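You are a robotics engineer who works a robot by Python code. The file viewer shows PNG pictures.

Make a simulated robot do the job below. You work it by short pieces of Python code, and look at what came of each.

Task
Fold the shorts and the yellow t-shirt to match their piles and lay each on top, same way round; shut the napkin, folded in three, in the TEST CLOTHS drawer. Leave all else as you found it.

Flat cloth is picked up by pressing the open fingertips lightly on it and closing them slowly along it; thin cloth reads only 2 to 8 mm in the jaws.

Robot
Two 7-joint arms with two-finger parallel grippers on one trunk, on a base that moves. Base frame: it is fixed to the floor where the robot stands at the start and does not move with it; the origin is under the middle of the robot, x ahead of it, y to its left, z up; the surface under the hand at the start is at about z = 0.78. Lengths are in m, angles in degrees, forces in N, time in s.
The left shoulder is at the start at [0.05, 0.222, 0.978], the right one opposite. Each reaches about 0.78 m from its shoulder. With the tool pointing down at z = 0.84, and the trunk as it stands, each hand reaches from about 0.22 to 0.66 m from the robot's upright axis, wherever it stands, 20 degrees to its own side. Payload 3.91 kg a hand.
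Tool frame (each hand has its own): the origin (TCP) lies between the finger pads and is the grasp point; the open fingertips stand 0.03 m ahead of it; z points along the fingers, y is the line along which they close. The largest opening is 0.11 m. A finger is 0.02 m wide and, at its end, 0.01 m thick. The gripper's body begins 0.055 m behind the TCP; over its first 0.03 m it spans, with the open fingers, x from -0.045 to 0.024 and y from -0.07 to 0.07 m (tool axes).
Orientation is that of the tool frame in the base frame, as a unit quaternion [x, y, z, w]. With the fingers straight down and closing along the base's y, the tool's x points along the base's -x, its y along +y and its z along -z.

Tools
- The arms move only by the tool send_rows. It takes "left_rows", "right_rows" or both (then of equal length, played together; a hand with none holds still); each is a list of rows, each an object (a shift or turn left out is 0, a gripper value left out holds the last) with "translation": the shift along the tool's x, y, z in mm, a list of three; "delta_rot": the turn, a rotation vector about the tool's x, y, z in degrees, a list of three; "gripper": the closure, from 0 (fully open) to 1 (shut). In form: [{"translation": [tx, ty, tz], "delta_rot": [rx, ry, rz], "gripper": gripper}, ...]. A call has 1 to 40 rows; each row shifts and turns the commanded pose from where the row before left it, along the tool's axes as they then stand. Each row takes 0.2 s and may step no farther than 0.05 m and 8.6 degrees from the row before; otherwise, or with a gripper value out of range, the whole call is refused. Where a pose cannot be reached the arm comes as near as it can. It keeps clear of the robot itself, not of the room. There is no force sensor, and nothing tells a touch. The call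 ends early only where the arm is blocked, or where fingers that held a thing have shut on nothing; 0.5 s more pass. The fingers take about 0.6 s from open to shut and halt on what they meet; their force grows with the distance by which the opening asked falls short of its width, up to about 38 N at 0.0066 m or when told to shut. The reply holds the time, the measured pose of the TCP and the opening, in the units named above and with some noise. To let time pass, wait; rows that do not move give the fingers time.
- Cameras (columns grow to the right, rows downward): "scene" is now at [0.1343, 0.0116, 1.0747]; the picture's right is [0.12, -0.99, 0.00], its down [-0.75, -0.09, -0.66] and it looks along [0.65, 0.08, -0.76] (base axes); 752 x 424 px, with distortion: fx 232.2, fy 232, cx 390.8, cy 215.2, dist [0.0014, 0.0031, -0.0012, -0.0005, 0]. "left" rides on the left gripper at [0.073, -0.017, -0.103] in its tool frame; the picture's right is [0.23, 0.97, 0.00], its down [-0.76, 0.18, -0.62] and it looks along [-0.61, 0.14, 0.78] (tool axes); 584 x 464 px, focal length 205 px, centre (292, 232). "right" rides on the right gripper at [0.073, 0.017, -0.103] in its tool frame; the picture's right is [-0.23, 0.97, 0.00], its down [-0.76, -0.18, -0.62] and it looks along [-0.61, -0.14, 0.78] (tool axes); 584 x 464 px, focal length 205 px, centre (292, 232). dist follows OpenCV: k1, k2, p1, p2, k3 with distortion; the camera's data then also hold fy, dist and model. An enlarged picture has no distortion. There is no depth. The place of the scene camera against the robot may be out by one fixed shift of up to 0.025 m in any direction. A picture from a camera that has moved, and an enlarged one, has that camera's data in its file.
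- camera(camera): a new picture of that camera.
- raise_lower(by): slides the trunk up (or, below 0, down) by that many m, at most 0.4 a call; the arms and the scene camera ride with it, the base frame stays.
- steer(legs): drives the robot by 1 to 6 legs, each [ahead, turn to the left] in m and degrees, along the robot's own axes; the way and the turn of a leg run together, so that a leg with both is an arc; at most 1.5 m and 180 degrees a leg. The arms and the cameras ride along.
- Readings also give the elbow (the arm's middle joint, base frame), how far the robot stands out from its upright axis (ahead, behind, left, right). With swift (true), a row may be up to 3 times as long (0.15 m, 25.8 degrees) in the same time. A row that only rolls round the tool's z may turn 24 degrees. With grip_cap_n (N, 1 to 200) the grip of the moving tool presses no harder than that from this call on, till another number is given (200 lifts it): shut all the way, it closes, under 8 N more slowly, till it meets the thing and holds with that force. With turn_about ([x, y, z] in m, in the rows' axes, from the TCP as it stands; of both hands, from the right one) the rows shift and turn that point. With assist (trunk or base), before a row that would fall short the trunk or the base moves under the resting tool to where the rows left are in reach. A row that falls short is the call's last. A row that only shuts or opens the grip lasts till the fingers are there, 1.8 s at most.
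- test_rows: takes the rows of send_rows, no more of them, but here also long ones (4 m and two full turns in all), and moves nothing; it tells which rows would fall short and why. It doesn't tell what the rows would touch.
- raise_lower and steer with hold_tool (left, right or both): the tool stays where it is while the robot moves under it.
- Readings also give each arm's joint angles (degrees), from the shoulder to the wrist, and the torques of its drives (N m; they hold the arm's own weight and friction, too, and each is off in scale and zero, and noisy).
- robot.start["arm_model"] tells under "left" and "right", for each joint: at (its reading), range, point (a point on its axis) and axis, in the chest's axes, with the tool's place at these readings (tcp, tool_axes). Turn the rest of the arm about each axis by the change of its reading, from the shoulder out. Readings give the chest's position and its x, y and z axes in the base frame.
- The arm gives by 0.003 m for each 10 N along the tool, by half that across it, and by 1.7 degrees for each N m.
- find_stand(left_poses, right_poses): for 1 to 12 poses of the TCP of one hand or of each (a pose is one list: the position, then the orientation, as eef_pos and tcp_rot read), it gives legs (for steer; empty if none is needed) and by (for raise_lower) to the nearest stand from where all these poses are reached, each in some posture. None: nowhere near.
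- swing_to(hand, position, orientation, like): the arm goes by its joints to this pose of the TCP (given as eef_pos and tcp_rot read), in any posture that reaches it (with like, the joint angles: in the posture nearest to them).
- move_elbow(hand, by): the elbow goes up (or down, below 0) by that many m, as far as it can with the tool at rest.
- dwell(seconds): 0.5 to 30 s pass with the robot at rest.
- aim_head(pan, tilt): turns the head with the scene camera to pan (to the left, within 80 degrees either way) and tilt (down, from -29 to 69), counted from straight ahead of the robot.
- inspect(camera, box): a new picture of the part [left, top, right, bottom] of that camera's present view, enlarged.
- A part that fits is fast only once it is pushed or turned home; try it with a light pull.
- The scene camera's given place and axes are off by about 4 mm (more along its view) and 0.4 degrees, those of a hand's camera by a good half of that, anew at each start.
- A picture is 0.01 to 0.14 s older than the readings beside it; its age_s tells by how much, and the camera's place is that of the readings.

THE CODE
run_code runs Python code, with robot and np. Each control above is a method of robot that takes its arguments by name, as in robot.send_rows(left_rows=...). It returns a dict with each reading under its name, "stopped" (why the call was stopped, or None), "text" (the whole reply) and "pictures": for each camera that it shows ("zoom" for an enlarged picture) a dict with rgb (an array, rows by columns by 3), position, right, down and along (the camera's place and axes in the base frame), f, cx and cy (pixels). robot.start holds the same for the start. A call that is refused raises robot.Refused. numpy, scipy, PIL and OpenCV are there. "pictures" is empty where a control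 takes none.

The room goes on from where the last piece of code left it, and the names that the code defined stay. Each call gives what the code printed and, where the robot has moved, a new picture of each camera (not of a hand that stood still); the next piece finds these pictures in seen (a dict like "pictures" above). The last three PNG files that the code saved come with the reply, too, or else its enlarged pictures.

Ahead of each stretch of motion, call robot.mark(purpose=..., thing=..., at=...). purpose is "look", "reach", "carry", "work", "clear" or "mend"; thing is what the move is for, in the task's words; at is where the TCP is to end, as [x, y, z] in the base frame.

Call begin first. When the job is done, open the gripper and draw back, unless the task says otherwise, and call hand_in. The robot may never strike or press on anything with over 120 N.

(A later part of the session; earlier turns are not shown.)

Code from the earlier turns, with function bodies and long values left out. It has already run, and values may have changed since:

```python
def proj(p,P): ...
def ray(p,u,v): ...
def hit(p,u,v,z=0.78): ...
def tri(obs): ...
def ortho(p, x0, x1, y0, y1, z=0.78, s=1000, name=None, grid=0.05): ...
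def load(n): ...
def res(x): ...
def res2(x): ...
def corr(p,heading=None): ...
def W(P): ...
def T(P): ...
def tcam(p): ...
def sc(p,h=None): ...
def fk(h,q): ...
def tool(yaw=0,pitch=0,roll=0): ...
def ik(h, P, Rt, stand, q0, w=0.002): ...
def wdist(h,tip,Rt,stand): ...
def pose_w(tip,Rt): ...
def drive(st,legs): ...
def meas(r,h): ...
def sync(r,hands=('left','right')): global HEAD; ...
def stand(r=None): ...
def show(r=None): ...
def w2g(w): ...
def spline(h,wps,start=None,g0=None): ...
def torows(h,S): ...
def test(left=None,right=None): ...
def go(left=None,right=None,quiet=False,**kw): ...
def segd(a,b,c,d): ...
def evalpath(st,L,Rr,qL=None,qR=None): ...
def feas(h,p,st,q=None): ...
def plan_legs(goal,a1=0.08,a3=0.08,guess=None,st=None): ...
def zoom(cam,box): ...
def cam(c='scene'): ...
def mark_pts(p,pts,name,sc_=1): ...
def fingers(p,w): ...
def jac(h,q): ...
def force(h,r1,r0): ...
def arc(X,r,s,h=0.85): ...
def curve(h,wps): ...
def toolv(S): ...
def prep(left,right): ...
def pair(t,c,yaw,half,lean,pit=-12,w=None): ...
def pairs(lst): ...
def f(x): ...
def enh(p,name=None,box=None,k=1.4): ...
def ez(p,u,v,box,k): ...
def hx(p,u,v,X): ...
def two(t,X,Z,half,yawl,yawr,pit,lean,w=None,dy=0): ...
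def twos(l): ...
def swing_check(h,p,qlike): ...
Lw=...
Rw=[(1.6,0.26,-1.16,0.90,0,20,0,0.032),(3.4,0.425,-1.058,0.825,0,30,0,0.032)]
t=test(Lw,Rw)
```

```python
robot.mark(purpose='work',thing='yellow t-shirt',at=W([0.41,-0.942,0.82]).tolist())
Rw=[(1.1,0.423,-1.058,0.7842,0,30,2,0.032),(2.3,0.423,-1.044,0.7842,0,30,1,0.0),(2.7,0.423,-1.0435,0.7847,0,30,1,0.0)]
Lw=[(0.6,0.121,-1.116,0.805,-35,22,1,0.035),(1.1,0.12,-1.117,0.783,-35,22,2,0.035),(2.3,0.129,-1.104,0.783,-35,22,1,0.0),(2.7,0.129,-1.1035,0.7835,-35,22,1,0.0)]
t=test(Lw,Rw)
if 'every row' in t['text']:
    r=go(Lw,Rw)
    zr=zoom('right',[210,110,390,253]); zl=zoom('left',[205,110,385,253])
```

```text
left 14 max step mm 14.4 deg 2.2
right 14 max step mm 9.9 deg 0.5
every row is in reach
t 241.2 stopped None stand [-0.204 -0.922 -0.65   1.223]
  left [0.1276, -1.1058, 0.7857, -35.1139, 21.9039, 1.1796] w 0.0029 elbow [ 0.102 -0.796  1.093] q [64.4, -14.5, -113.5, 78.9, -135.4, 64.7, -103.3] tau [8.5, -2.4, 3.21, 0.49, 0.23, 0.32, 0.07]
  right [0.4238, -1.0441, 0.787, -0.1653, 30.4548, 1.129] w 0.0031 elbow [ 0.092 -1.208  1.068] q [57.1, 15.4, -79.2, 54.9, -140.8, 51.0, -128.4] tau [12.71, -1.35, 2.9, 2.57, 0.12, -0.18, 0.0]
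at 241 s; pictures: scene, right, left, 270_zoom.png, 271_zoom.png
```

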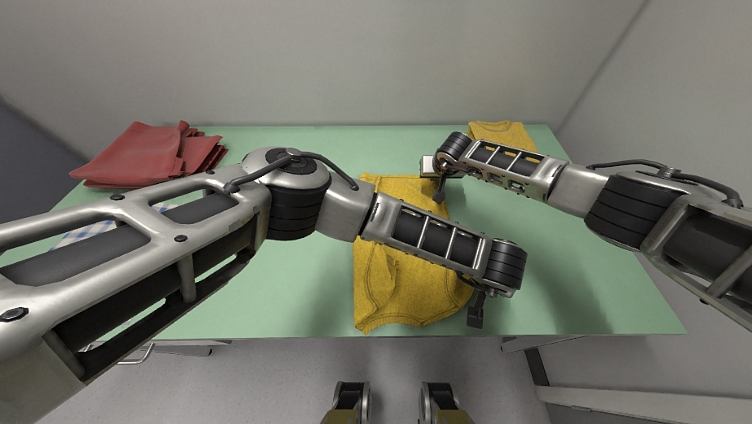

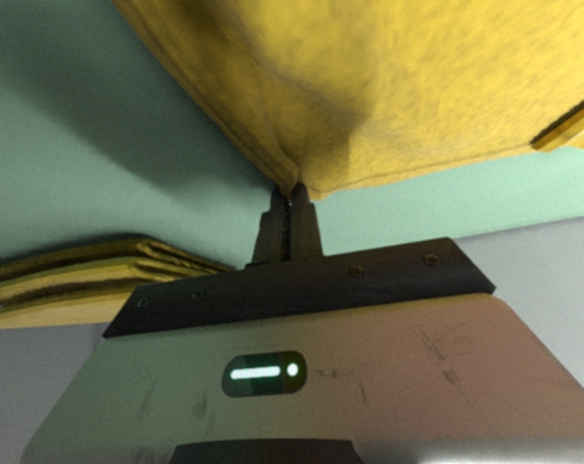

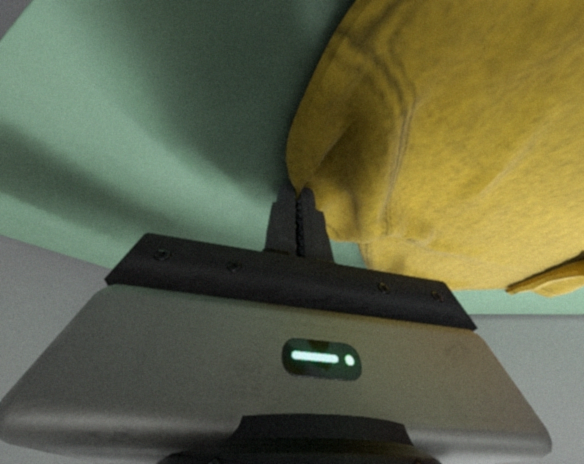

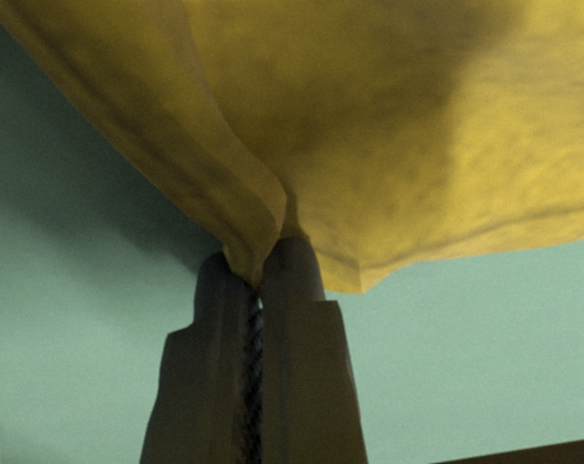

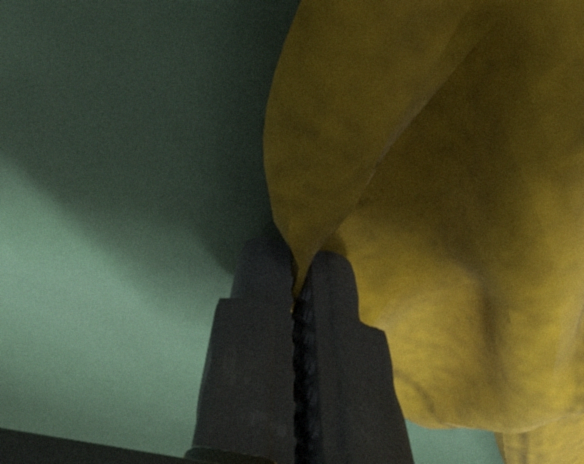

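```python
Rw=[(0.4,0.423,-1.04,0.797,0,30,0),(1.2,0.423,-0.998,0.832,0,34,-4),(1.9,0.423,-0.962,0.82,0,39,-11),(2.5,0.423,-0.948,0.799,0,42,-15)]
Lw=[(0.4,0.129,-1.095,0.803,-33,21,0),(1.2,0.13,-1.012,0.878,-8,14,-8),(1.9,0.131,-0.935,0.848,14,8,-22),(2.5,0.131,-0.912,0.808,25,5,-32)]
t=test(Lw,Rw)
if 'every row' in t['text']:
    r=go(Lw,Rw)
    zb=zoom('scene',[290,160,520,335]); ortho(zb,0.0,0.5,-1.2,-0.7,z=0.787,s=1800,name='o1.png');
```

```text
left 13 max step mm 32.1 deg 7.7
right 13 max step mm 15.8 deg 2.6
every row is in reach
t 244.3 stopped None stand [-0.204 -0.922 -0.65   1.224]
  left [0.1305, -0.9118, 0.8082, 25.1487, 4.8592, -31.819] w 0.0029 elbow [ 0.041 -0.536  1.064] q [50.2, 38.0, -97.8, 118.6, -154.7, 52.7, -56.7] tau [8.64, -0.51, 4.49, 3.74, -0.06, -0.35, 0.09]
  right [0.4236, -0.9486, 0.7991, 0.1518, 42.234, -14.8328] w 0.0031 elbow [ 0.106 -1.102  1.085] q [62.8, -5.3, -102.0, 42.7, -153.5, 57.6, -106.9] tau [15.09, -1.88, 3.41, 1.35, -0.56, 0.11, -0.06]
at 244 s; pictures: scene, right, left, o1.png
```

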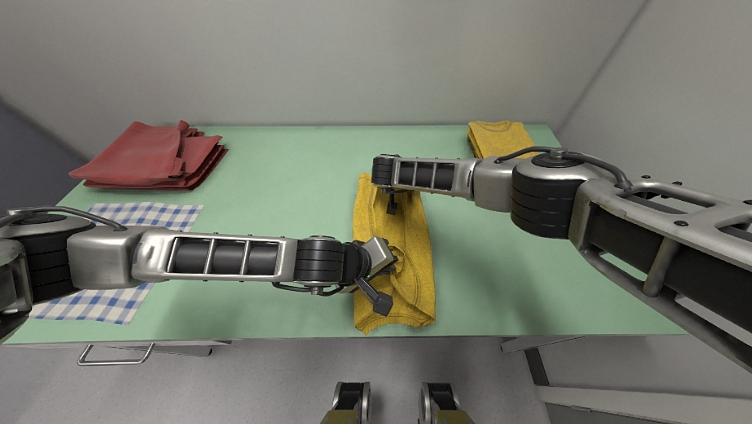

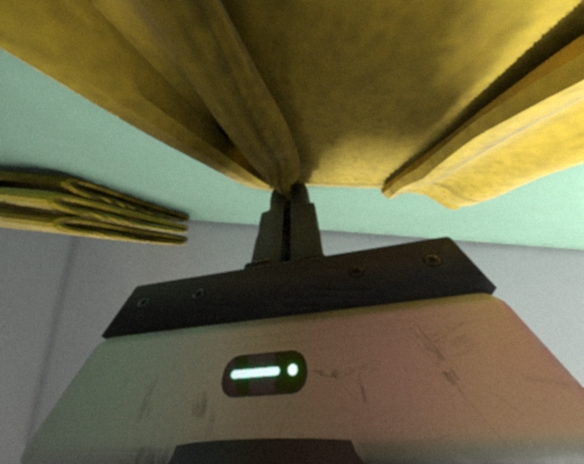

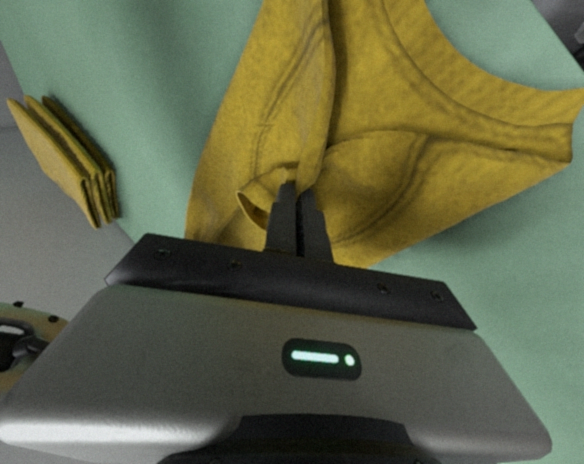

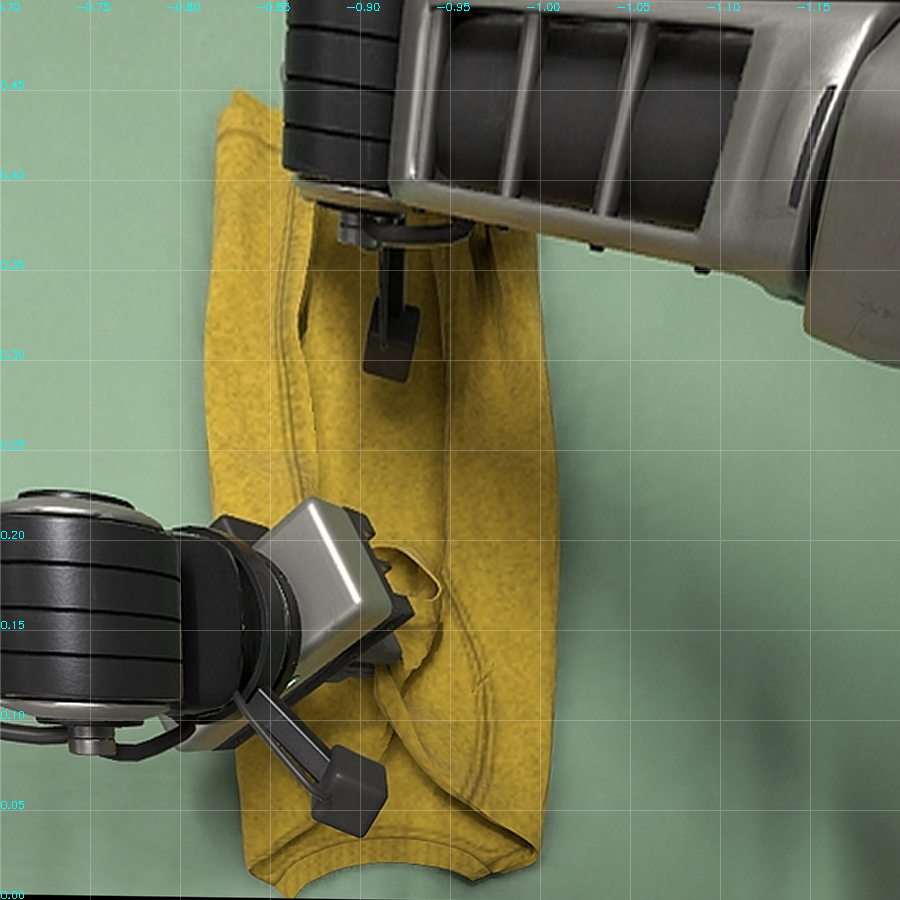

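```python
Rw=[(1.0,0.424,-0.938,0.798,0,43,-15)]
Lw=[(1.0,0.120,-0.889,0.807,25,5,-34)]
r=go(Lw,Rw)
zb=zoom('scene',[290,160,520,335]); ortho(zb,0.0,0.5,-1.2,-0.7,z=0.787,s=1800,name='o1.png');
```

```text
t 245.9 stopped None stand [-0.204 -0.922 -0.65   1.224]
  left [0.1191, -0.8893, 0.8073, 25.1887, 4.9557, -33.8203] w 0.0029 elbow [ 0.021 -0.511  1.068] q [47.7, 43.9, -98.1, 121.9, -159.1, 49.0, -56.1] tau [7.89, 0.47, 4.03, 3.51, -0.07, -0.37, 0.04]
  right [0.4245, -0.9382, 0.798, -0.0651, 42.7318, -14.9101] w 0.0031 elbow [ 0.107 -1.084  1.094] q [64.9, -8.8, -109.8, 39.0, -147.6, 55.2, -103.8] tau [14.43, -2.72, 2.65, 0.21, -0.57, 0.17, -0.11]
at 246 s; pictures: scene, right, left, o1.png
```

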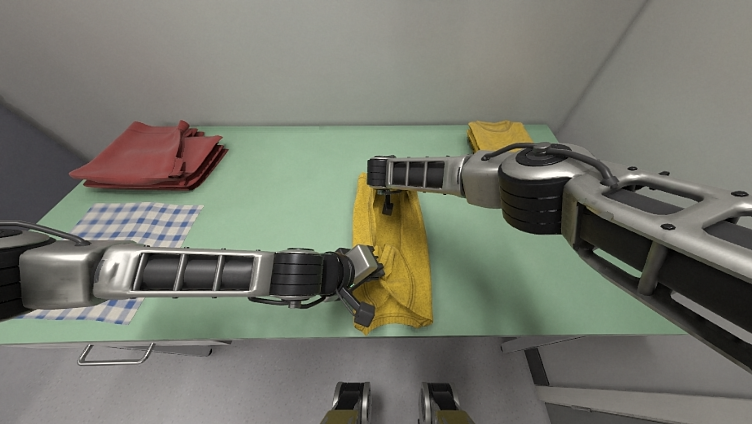

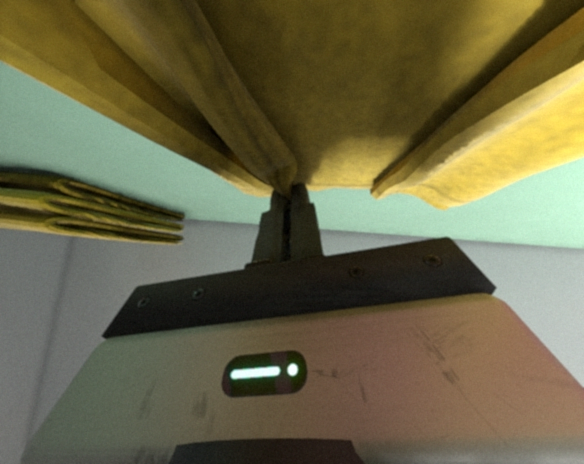

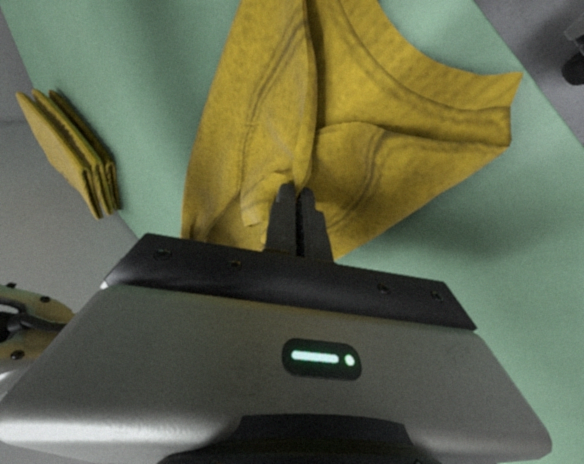

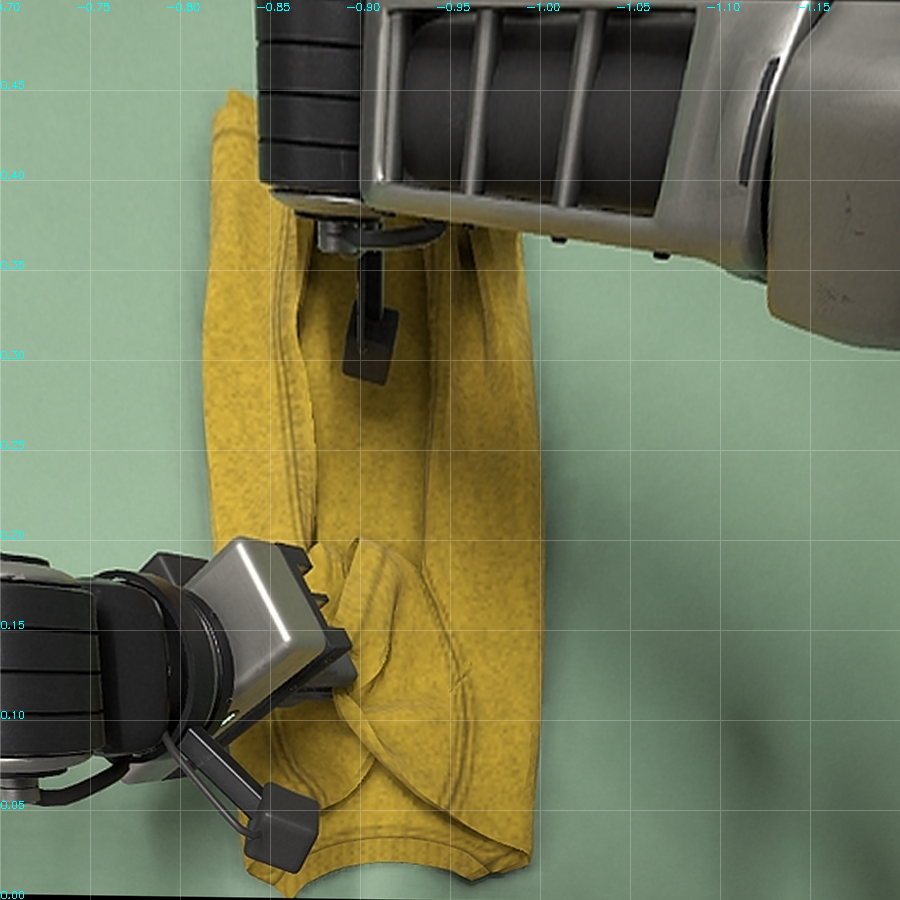

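```python
robot.mark(purpose='clear',thing='yellow t-shirt',at=W([0.3,-0.74,1.0]).tolist())
Rw=[(0.7,0.424,-0.934,0.806,0,43,-12,0.036),(1.5,0.405,-0.925,0.85,0,38,-8,0.038),(3.4,0.33,-1.08,0.98,-55,-5,10,0.04)]
Lw=[(0.7,0.12,-0.884,0.815,25,5,-30,0.036),(1.5,0.135,-0.86,0.865,28,5,-20,0.038),(3.4,0.33,-0.75,0.98,65,-10,-8,0.04)]
t=test(Lw,Rw)
if 'every row' in t['text']:
    r=go(Lw,Rw)
    zb=zoom('scene',[290,160,520,335]); ortho(zb,0.0,0.5,-1.1,-0.72,z=0.787,s=1800,name='o1.png');
```

```text
left 18 max step mm 28.2 deg 4.3
right 18 max step mm 24.8 deg 8.0
every row is in reach
t 250.0 stopped None stand [-0.204 -0.922 -0.65   1.224]
  left [0.3295, -0.75, 0.9801, 65.0881, -9.8677, -7.7109] w 0.0398 elbow [ 0.091 -0.529  1.179] q [78.2, 39.8, -77.1, 81.7, -92.3, 83.8, -74.4] tau [14.69, -0.12, 6.37, 0.8, 0.18, -0.2, 0.09]
  right [0.3303, -1.0802, 0.9801, -54.8698, -4.9858, 10.0997] w 0.04 elbow [ 0.091 -1.306  1.173] q [77.4, 35.5, -75.8, 82.6, -97.8, 84.6, -80.9] tau [14.78, 0.79, 5.81, 1.83, -0.03, -0.34, 0.0]
at 250 s; pictures: scene, right, left, o1.png
```

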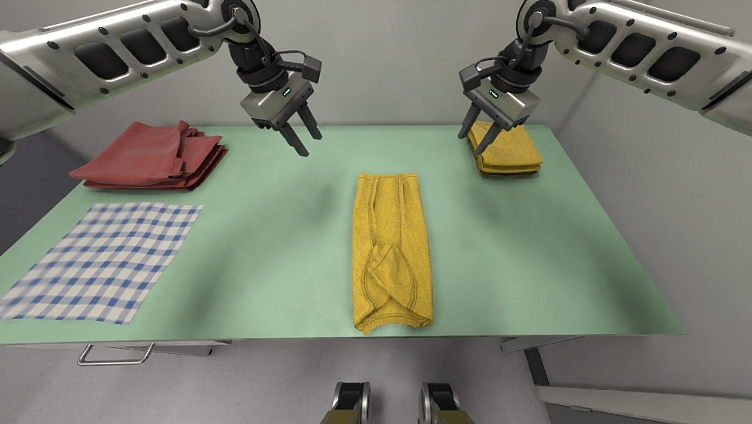

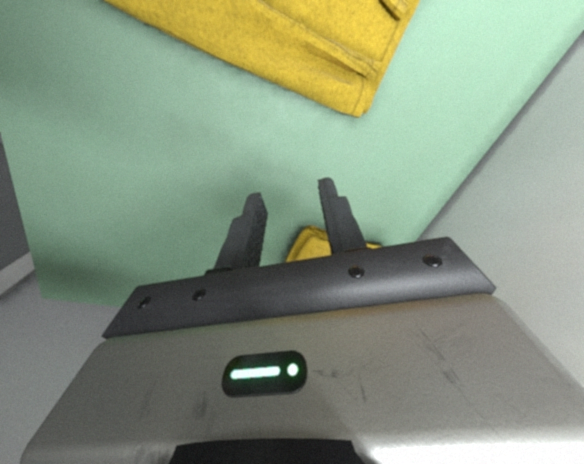

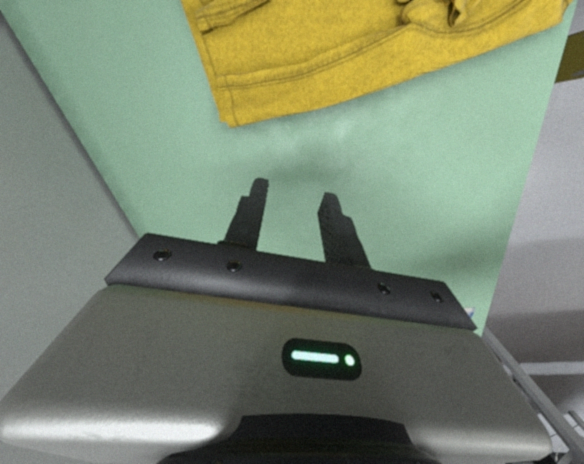

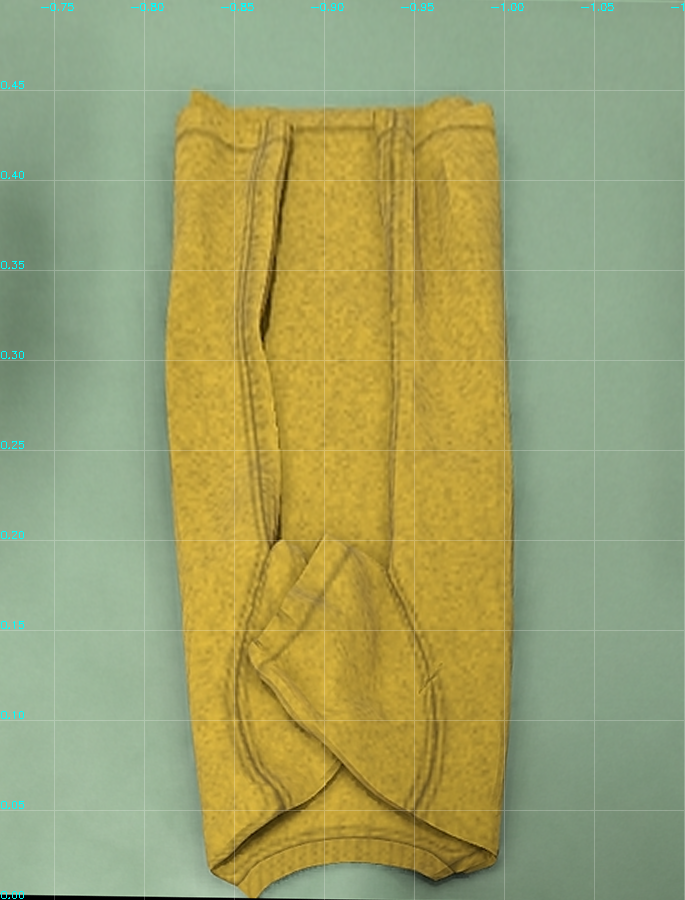

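```python
robot.mark(purpose='reach',thing='yellow t-shirt',at=W([0.43,-0.85,0.815]).tolist())
r=robot.steer(legs=[[0.048,0]]); sync(r)
r=robot.raise_lower(by=-0.11); sync(r); show(r)
Lw=[(1.8,0.43,-0.851,0.818,90,-26,0,0.036)]
Rw=[(1.8,0.43,-0.961,0.818,-90,-26,0,0.036)]
t=test(Lw,Rw)
if 'every row' in t['text']:
    r=go(Lw,Rw)
    zr=zoom('right',[200,80,400,239]); zl=zoom('left',[195,80,395,239])
    mark_pts(zr,fingers((0.43,-0.961,0.785,-90,-26,0),0.036),'a.png'); mark_pts(zl,fingers((0.43,-0.851,0.785,90,-26,0),0.036),'b.png')
```

```text
t 253.0 stopped None stand [-0.157 -0.923 -0.95   1.114]
  left [0.3774, -0.7508, 0.871, 65.0874, -9.7737, -7.7766] w 0.0398 elbow [ 0.138 -0.529  1.069] q [78.2, 39.8, -77.0, 81.8, -92.5, 83.8, -74.3] tau [13.71, 0.4, 5.85, 0.57, 0.14, -0.3, 0.02]
  right [0.3784, -1.0809, 0.8713, -54.8539, -4.8316, 10.0452] w 0.04 elbow [ 0.14  -1.306  1.064] q [77.6, 35.5, -76.0, 82.6, -97.7, 84.6, -80.9] tau [14.46, 0.28, 5.87, 1.22, -0.03, -0.32, -0.03]
left 9 max step mm 17.4 deg 4.3
right 9 max step mm 19.6 deg 5.9
every row is in reach
t 255.3 stopped None stand [-0.157 -0.923 -0.95   1.114]
  left [0.4298, -0.8518, 0.817, 90.1004, -25.9158, -0.1307] w 0.0369 elbow [ 0.174 -0.621  1.033] q [72.3, 19.9, -73.6, 52.8, -86.7, 74.7, -61.9] tau [16.02, 0.14, 5.05, 1.94, 0.37, -0.31, 0.1]
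  right [0.4303, -0.9607, 0.8173, -90.0288, -25.8459, 0.0853] w 0.0369 elbow [ 0.176 -1.192  1.03 ] q [72.2, 11.9, -71.2, 46.9, -90.2, 75.4, -61.5] tau [16.63, 0.0, 4.26, 2.96, 0.26, -0.33, -0.03]
at 255 s; pictures: scene, right, left, a.png, b.png
```

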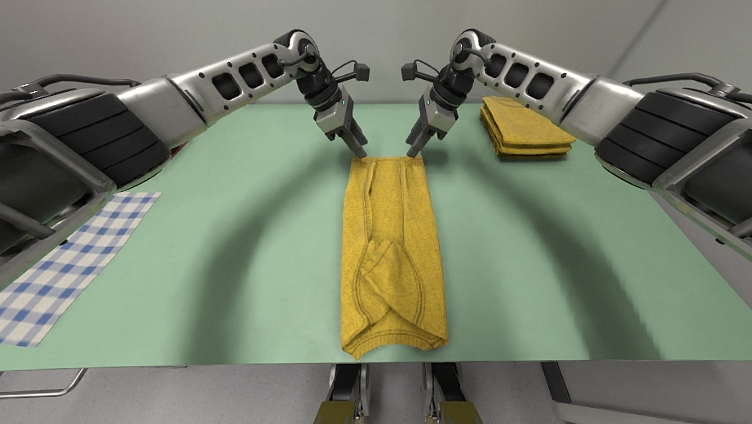

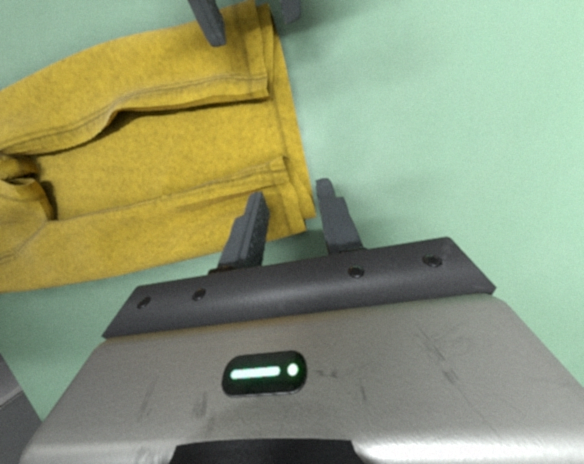

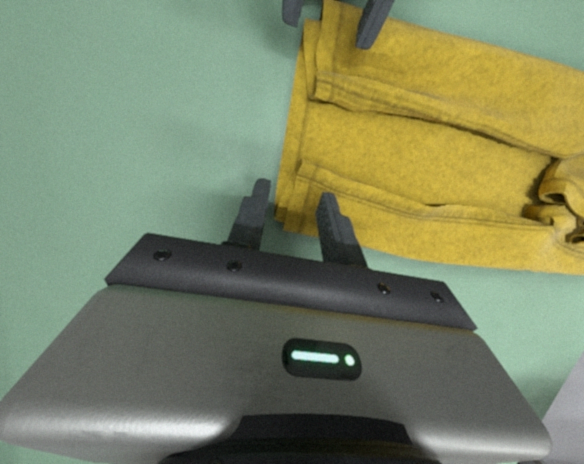

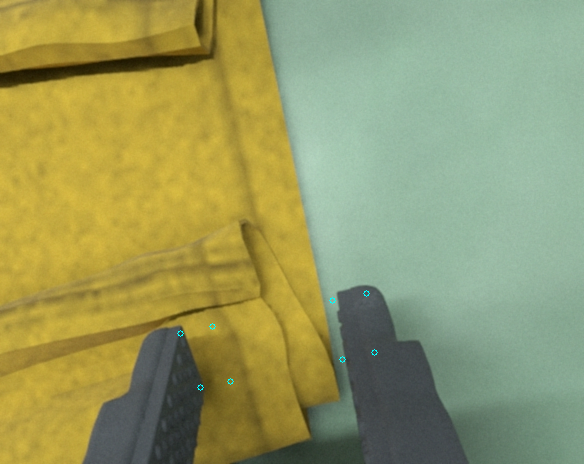

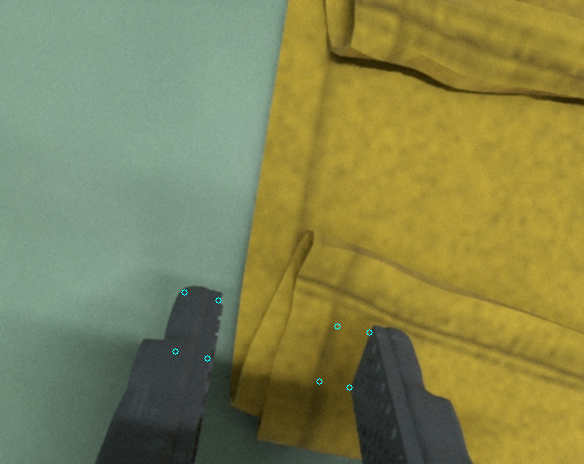

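```python
robot.mark(purpose='work',thing='yellow t-shirt',at=W([0.05,-0.84,0.83]).tolist())
Lw=[(0.9,0.428,-0.852,0.7838,90,-26,4,0.042),(2.3,0.41,-0.852,0.7836,90,-26,2,0.0),(2.7,0.4095,-0.852,0.784,90,-26,2,0.0)]
Rw=[(0.9,0.428,-0.96,0.7838,-90,-26,-4,0.042),(2.3,0.41,-0.96,0.7836,-90,-26,-2,0.0),(2.7,0.4095,-0.96,0.784,-90,-26,-2,0.0)]
t=test(Lw,Rw)
if 'every row' in t['text']:
    r=go(Lw,Rw)
    zr=zoom('right',[200,80,400,239]); zl=zoom('left',[195,80,395,239])
```

```text
left 14 max step mm 9.8 deg 1.1
right 14 max step mm 9.8 deg 1.1
every row is in reach
t 258.2 stopped None stand [-0.157 -0.923 -0.95   1.114]
  left [0.411, -0.8532, 0.7876, 89.8014, -26.2664, 1.895] w 0.0073 elbow [ 0.168 -0.616  1.017] q [68.9, 21.0, -74.2, 54.9, -86.6, 73.0, -61.5] tau [11.18, 0.53, 2.78, 1.51, 0.09, 0.47, 0.08]
  right [0.4107, -0.9591, 0.7878, -89.8429, -26.1808, -1.7733] w 0.0034 elbow [ 0.168 -1.2    1.013] q [68.6, 13.3, -72.1, 50.0, -90.3, 73.7, -60.4] tau [12.54, -0.2, 2.52, 2.16, 0.06, 0.3, 0.0]
at 258 s; pictures: scene, right, left, 293_zoom.png, 294_zoom.png
```

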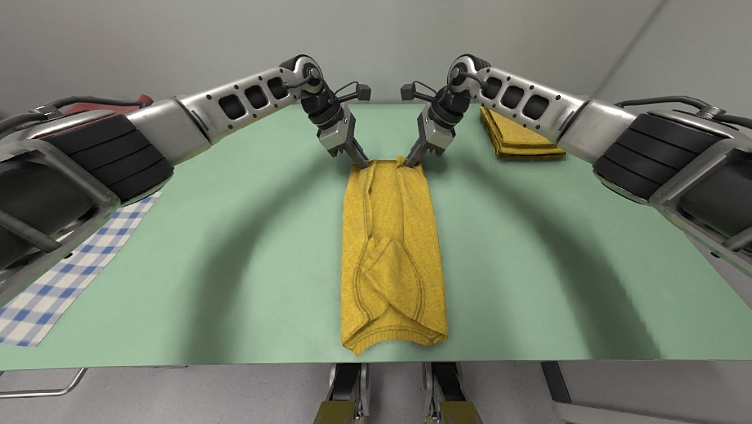

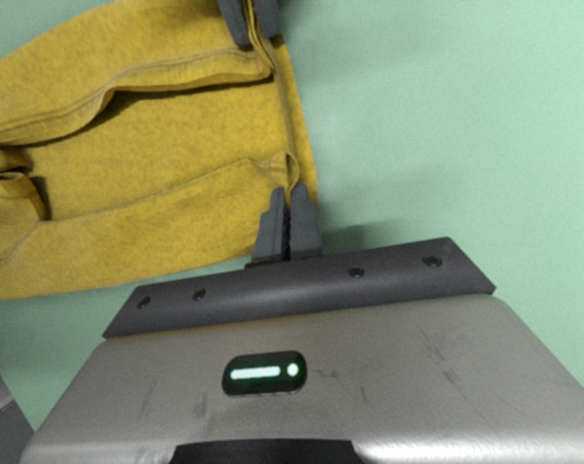

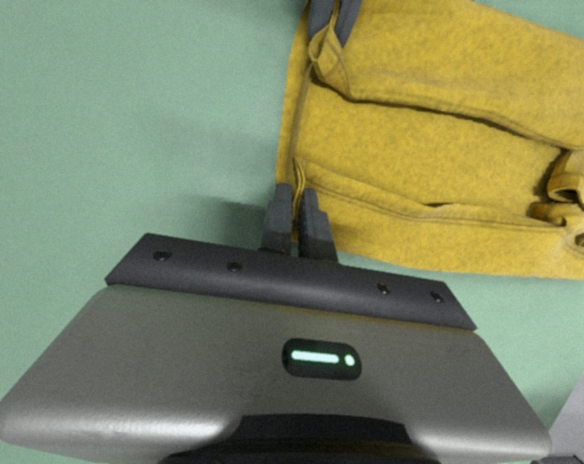

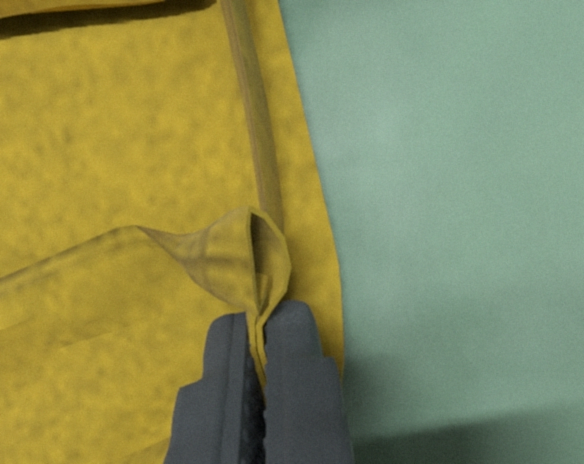

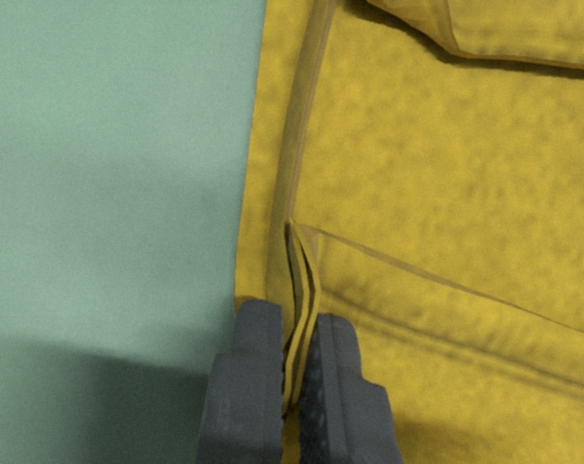

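```python
Lw=[(0.5,0.404,-0.851,0.805,90,-26,0),(1.8,0.325,-0.85,0.915,90,-26,-6)]
Rw=[(0.5,0.404,-0.961,0.805,-90,-26,0),(1.8,0.325,-0.963,0.915,-90,-26,6)]
t=test(Lw,Rw)
if 'every row' in t['text']:
    r=go(Lw,Rw)
    zr=zoom('right',[150,0,450,239]); zl=zoom('left',[150,0,450,239]); zb=zoom('scene',[290,100,500,360])
```

```text
left 9 max step mm 27.2 deg 1.1
right 9 max step mm 27.2 deg 1.1
every row is in reach
t 260.5 stopped None stand [-0.157 -0.923 -0.95   1.114]
  left [0.3249, -0.8503, 0.914, 90.2536, -25.8066, -5.8469] w 0.0034 elbow [ 0.135 -0.526  1.061] q [75.6, 40.3, -71.4, 99.5, -90.2, 75.9, -34.1] tau [13.14, 0.09, 6.71, 0.43, 0.25, -0.3, -0.02]
  right [0.3255, -0.9632, 0.9147, -90.1582, -25.9727, 5.7196] w 0.0031 elbow [ 0.146 -1.292  1.051] q [74.6, 32.3, -69.7, 96.2, -93.6, 77.7, -31.6] tau [13.93, 0.77, 6.33, 1.58, 0.08, -0.34, -0.07]
at 261 s; pictures: scene, right, left, 298_zoom.png, 299_zoom.png, 300_zoom.png
```

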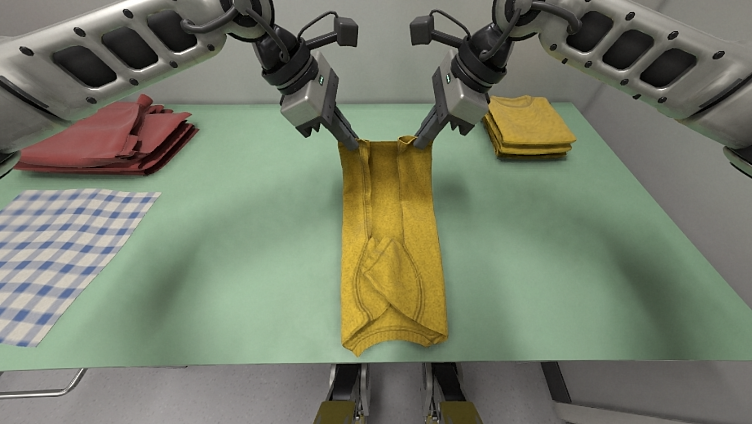

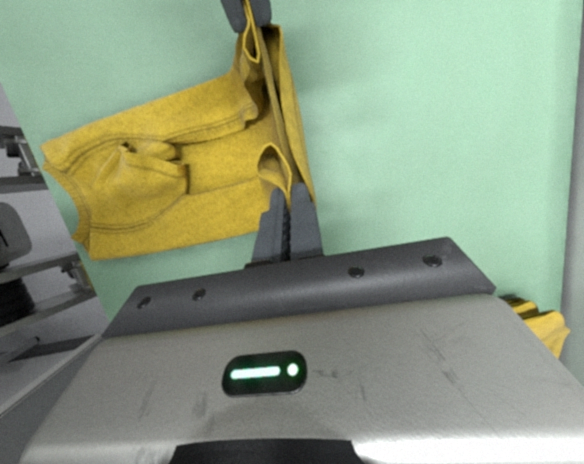

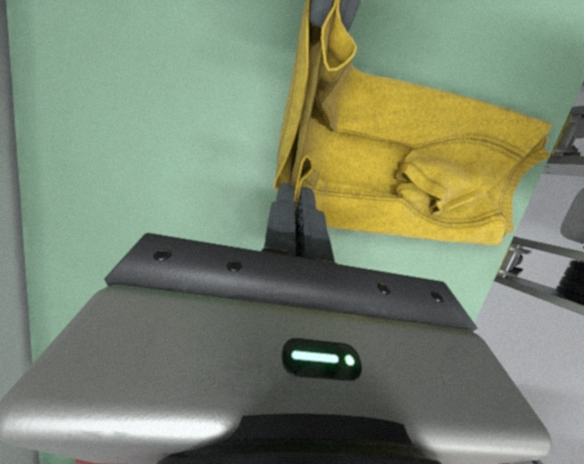

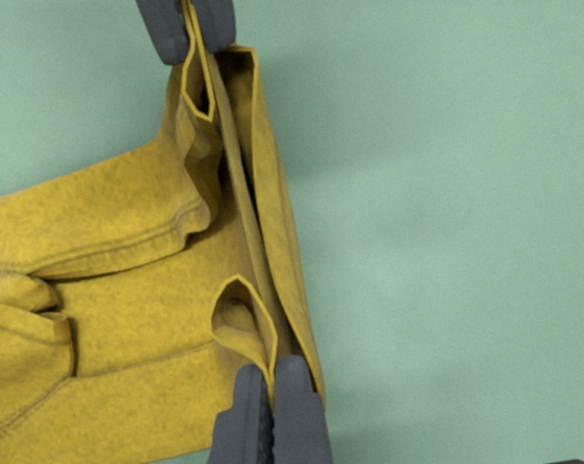

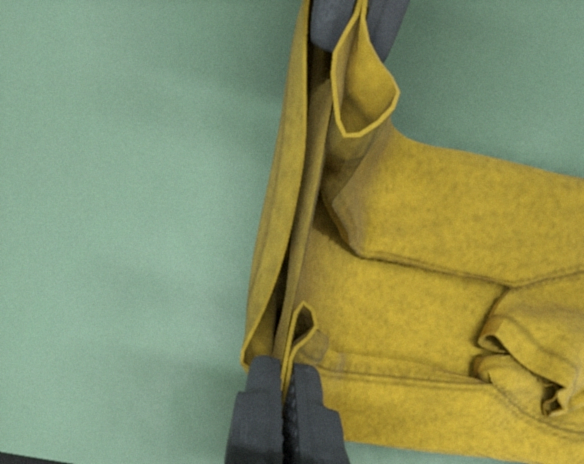

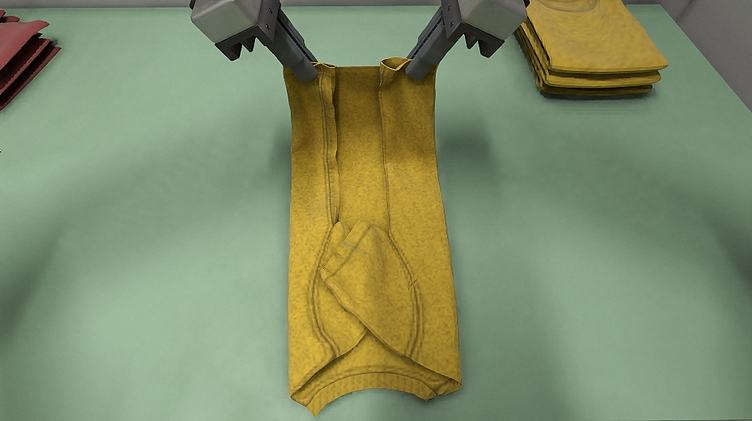

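```python
r=go([(0.6,0.30,-0.851,0.942,90,-26,-8)],[(0.6,0.30,-0.964,0.942,-90,-26,8)],quiet=True)
r=robot.steer(legs=[[-0.105,0]]); sync(r); show(r)
Lw=[(0.9,0.115,-0.855,0.895,90,-26,-20),(1.6,0.075,-0.857,0.84,90,-26,-30),(2.2,0.062,-0.857,0.81,90,-26,-36)]
Rw=[(0.9,0.115,-0.968,0.895,-90,-26,20),(1.6,0.075,-0.97,0.84,-90,-26,30),(2.2,0.062,-0.97,0.81,-90,-26,36)]
t=test(Lw,Rw)
if 'every row' in t['text']:
    r=go(Lw,Rw)
    zb=zoom('scene',[290,150,500,290]); ortho(zb,-0.02,0.3,-1.08,-0.74,z=0.795,s=2200,name='o1.png');
```

```text
t 264.7 stopped None stand [-0.261 -0.923 -0.65   1.114]
  left [0.1884, -0.8497, 0.9427, 90.2385, -26.1206, -8.1825] w 0.0034 elbow [ 0.018 -0.513  1.071] q [77.4, 43.3, -69.8, 107.9, -90.3, 76.9, -28.6] tau [11.8, 0.59, 6.26, 0.11, -0.03, -0.46, 0.09]
  right [0.1893, -0.9626, 0.9432, -90.0496, -25.9827, 8.1606] w 0.0031 elbow [ 0.031 -1.304  1.061] q [76.3, 35.1, -68.4, 104.7, -93.8, 79.0, -26.0] tau [13.19, 0.75, 6.06, 0.87, -0.26, -0.45, 0.03]
left 11 max step mm 23.8 deg 3.0
right 11 max step mm 24.1 deg 3.0
right hand would fall short: row 11 (row 11: joint 5 at its end (1 is at the shoulder); short by 0.006 m and 1.0 degrees; another posture of the arm reaches the last pose; with assist the robot looks for a place from which the rows are in reach)
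at 265 s; pictures: scene, right, left
```

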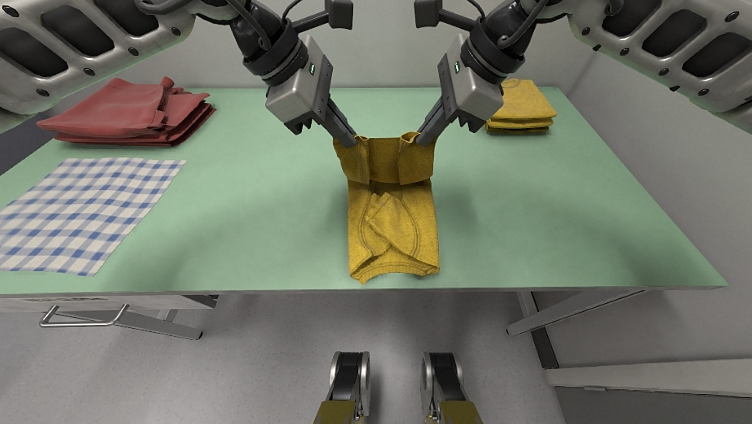

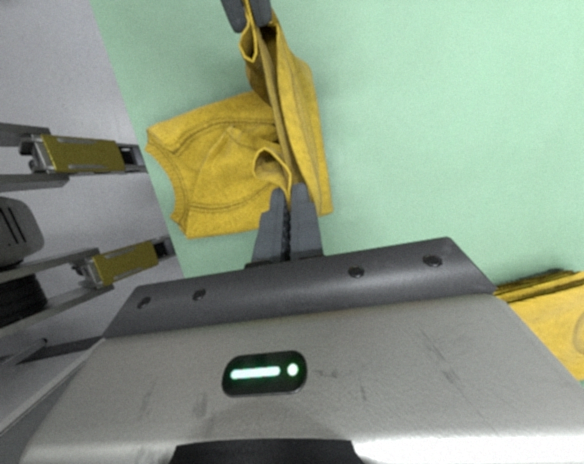

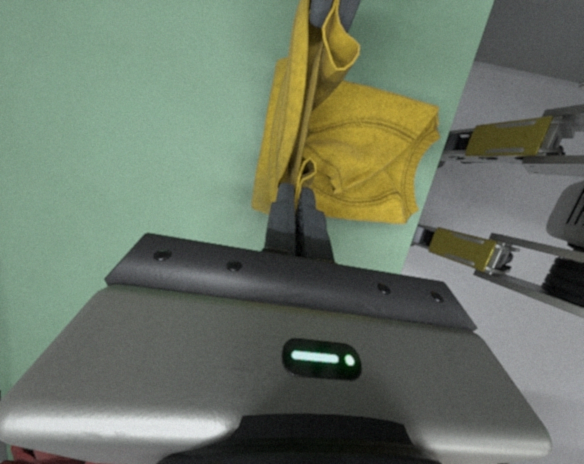

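```python
for le,pit in((30,-24),(26,-22),(22,-22)):
    Lw=[(0.9,0.115,-0.855,0.895,90,-25,-15),(1.6,0.075,-0.857,0.84,90,pit,-le+5),(2.2,0.06,-0.857,0.81,90,pit,-le)]
    Rw=[(0.9,0.115,-0.968,0.895,-90,-25,15),(1.6,0.075,-0.97,0.84,-90,pit,le-5),(2.2,0.06,-0.97,0.81,-90,pit,le)]
    t=test(Lw,Rw)
    if 'every row' in t['text']:
        r=go(Lw,Rw)
        zb=zoom('scene',[290,150,500,290]); ortho(zb,-0.02,0.3,-1.08,-0.74,z=0.795,s=2200,name='o1.png'); break
```

```text
left 11 max step mm 23.2 deg 3.2
right 11 max step mm 23.5 deg 3.2
every row is in reach
t 268.8 stopped None stand [-0.261 -0.923 -0.65   1.114]
  left [0.0609, -0.8574, 0.8088, 89.7883, -24.1706, -29.7347] w 0.0034 elbow [-0.055 -0.479  0.988] q [50.2, 52.3, -87.3, 142.5, -156.9, 66.9, -1.1] tau [7.77, 2.09, 4.5, 3.08, -0.33, -0.33, 0.0]
  right [0.0617, -0.9694, 0.8095, -90.0364, -24.1462, 29.8609] w 0.0031 elbow [-0.048 -1.348  0.975] q [50.4, 46.2, -86.9, 140.4, -156.7, 70.1, -1.1] tau [8.6, 1.89, 4.18, 4.1, -0.42, -0.26, -0.07]
at 269 s; pictures: scene, right, left, o1.png
```

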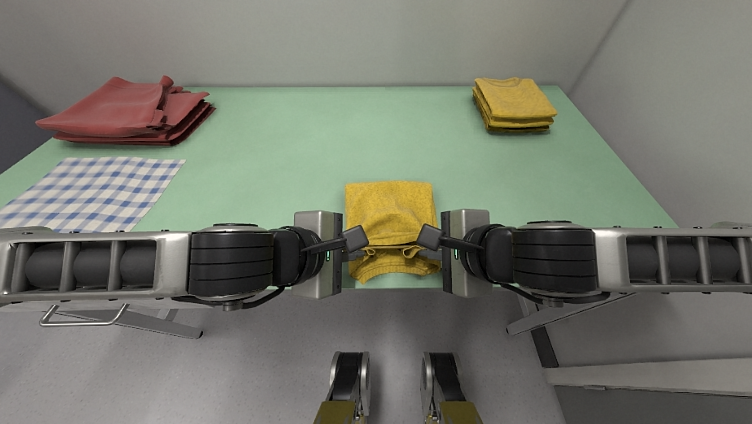

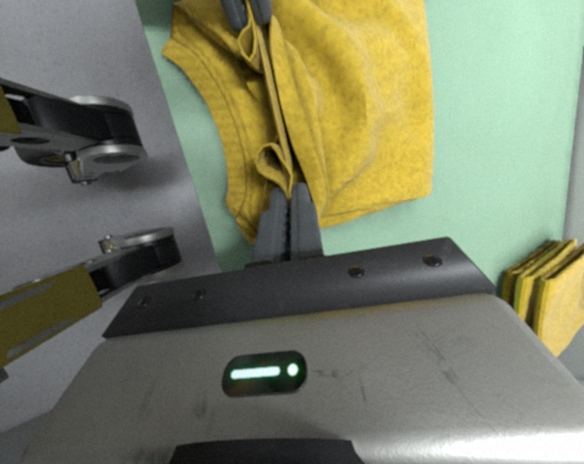

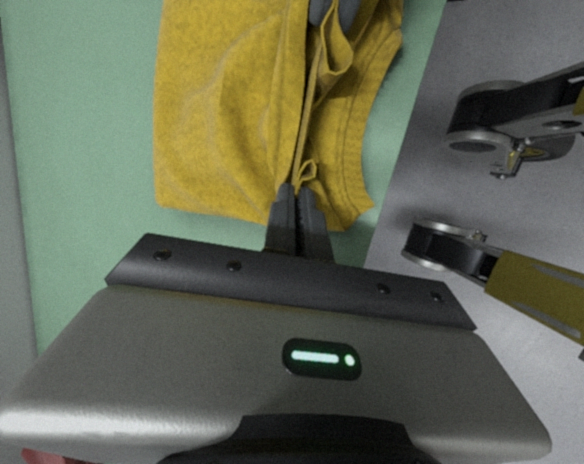

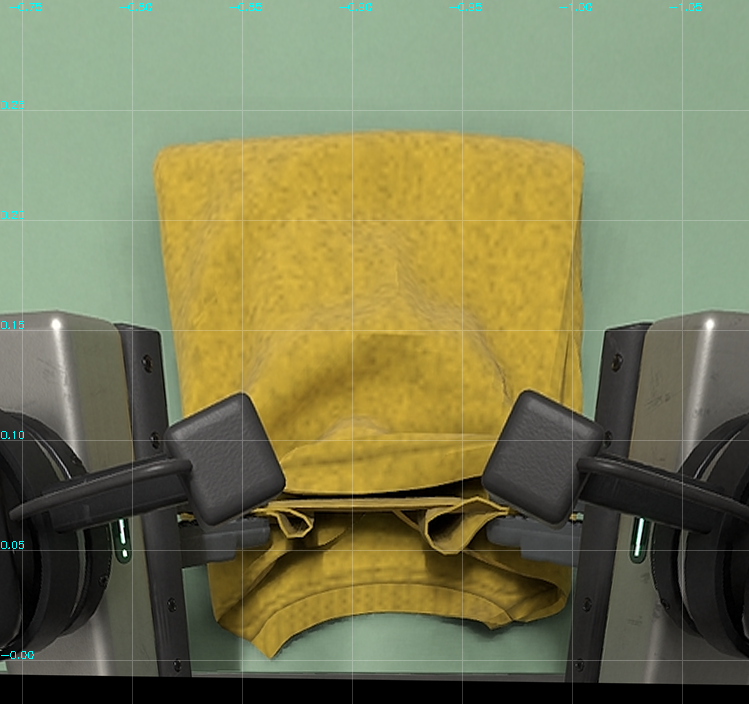

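```python
Lw=[(0.9,0.044,-0.857,0.806,90,-24,-23,0.0),(1.5,0.04,-0.855,0.813,90,-24,-21,0.03),(2.3,0.03,-0.825,0.86,90,-22,-12,0.036),(3.6,0.12,-0.70,0.96,60,-8,-5,0.04)]
Rw=[(0.9,0.044,-0.97,0.806,-90,-24,23,0.0),(1.5,0.04,-0.972,0.813,-90,-24,21,0.03),(2.3,0.03,-1.0,0.86,-90,-22,12,0.036),(3.6,0.16,-1.08,0.96,-80,-8,5,0.05)]
t=test(Lw,Rw)
if 'every row' in t['text']:
    r=go(Lw,Rw)
    zb=zoom('scene',[300,165,480,295]); ortho(zb,-0.02,0.3,-1.08,-0.74,z=0.795,s=2200,name='o1.png'); enh(zb,'a.png',(100,0,660,421),1.8)
```

```text
left 18 max step mm 36.7 deg 6.8
right 18 max step mm 37.3 deg 3.5
left hand would fall short: row 10, 11 (row 10: joint 4 at its end (1 is at the shoulder); short by 0.017 m and 3.0 degrees; another posture of the arm reaches the last pose; with assist the robot looks for a place from which the rows are in reach)
at 269 s; pictures: scene
```

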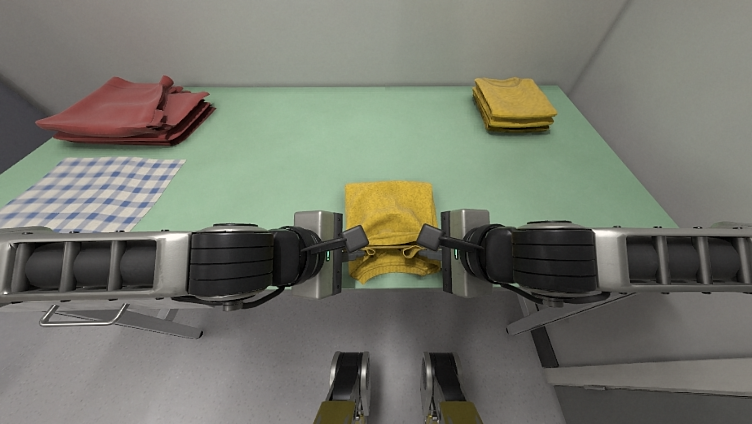

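```python
Lw=[(0.9,0.044,-0.857,0.806,90,-24,-22,0.0),(1.5,0.04,-0.855,0.813,90,-24,-18,0.03),(2.3,0.035,-0.825,0.855,90,-22,-3,0.036),(3.6,0.13,-0.70,0.96,60,-8,0,0.04)]
Rw=[(0.9,0.044,-0.97,0.806,-90,-24,22,0.0),(1.5,0.04,-0.972,0.813,-90,-24,18,0.03),(2.3,0.035,-1.0,0.855,-90,-22,3,0.036),(3.6,0.16,-1.08,0.96,-80,-8,0,0.05)]
t=test(Lw,Rw)
if 'every row' in t['text']:
    r=go(Lw,Rw)
    zb=zoom('scene',[300,165,480,295]); ortho(zb,-0.02,0.3,-1.08,-0.74,z=0.795,s=2200,name='o1.png'); enh(zb,'a.png',(100,0,660,421),1.8)
```

```text
left 18 max step mm 37.5 deg 7.0
right 18 max step mm 36.8 deg 4.9
every row is in reach
t 272.9 stopped None stand [-0.261 -0.923 -0.65   1.114]
  left [0.1321, -0.7004, 0.9588, 60.0157, -8.1487, 0.005] w 0.0406 elbow [-0.032 -0.461  1.1  ] q [83.2, 57.6, -69.4, 111.1, -80.5, 101.8, -64.3] tau [10.27, 0.78, 5.7, -0.1, 0.16, -0.22, 0.11]
  right [0.1616, -1.0801, 0.9583, -79.9701, -7.9996, -0.5171] w 0.0502 elbow [ 0.01  -1.338  1.095] q [83.6, 43.3, -69.9, 104.3, -85.1, 100.5, -39.4] tau [13.1, -0.38, 5.29, 0.96, -0.03, -0.2, 0.06]
at 273 s; pictures: scene, right, left, o1.png, a.png
```

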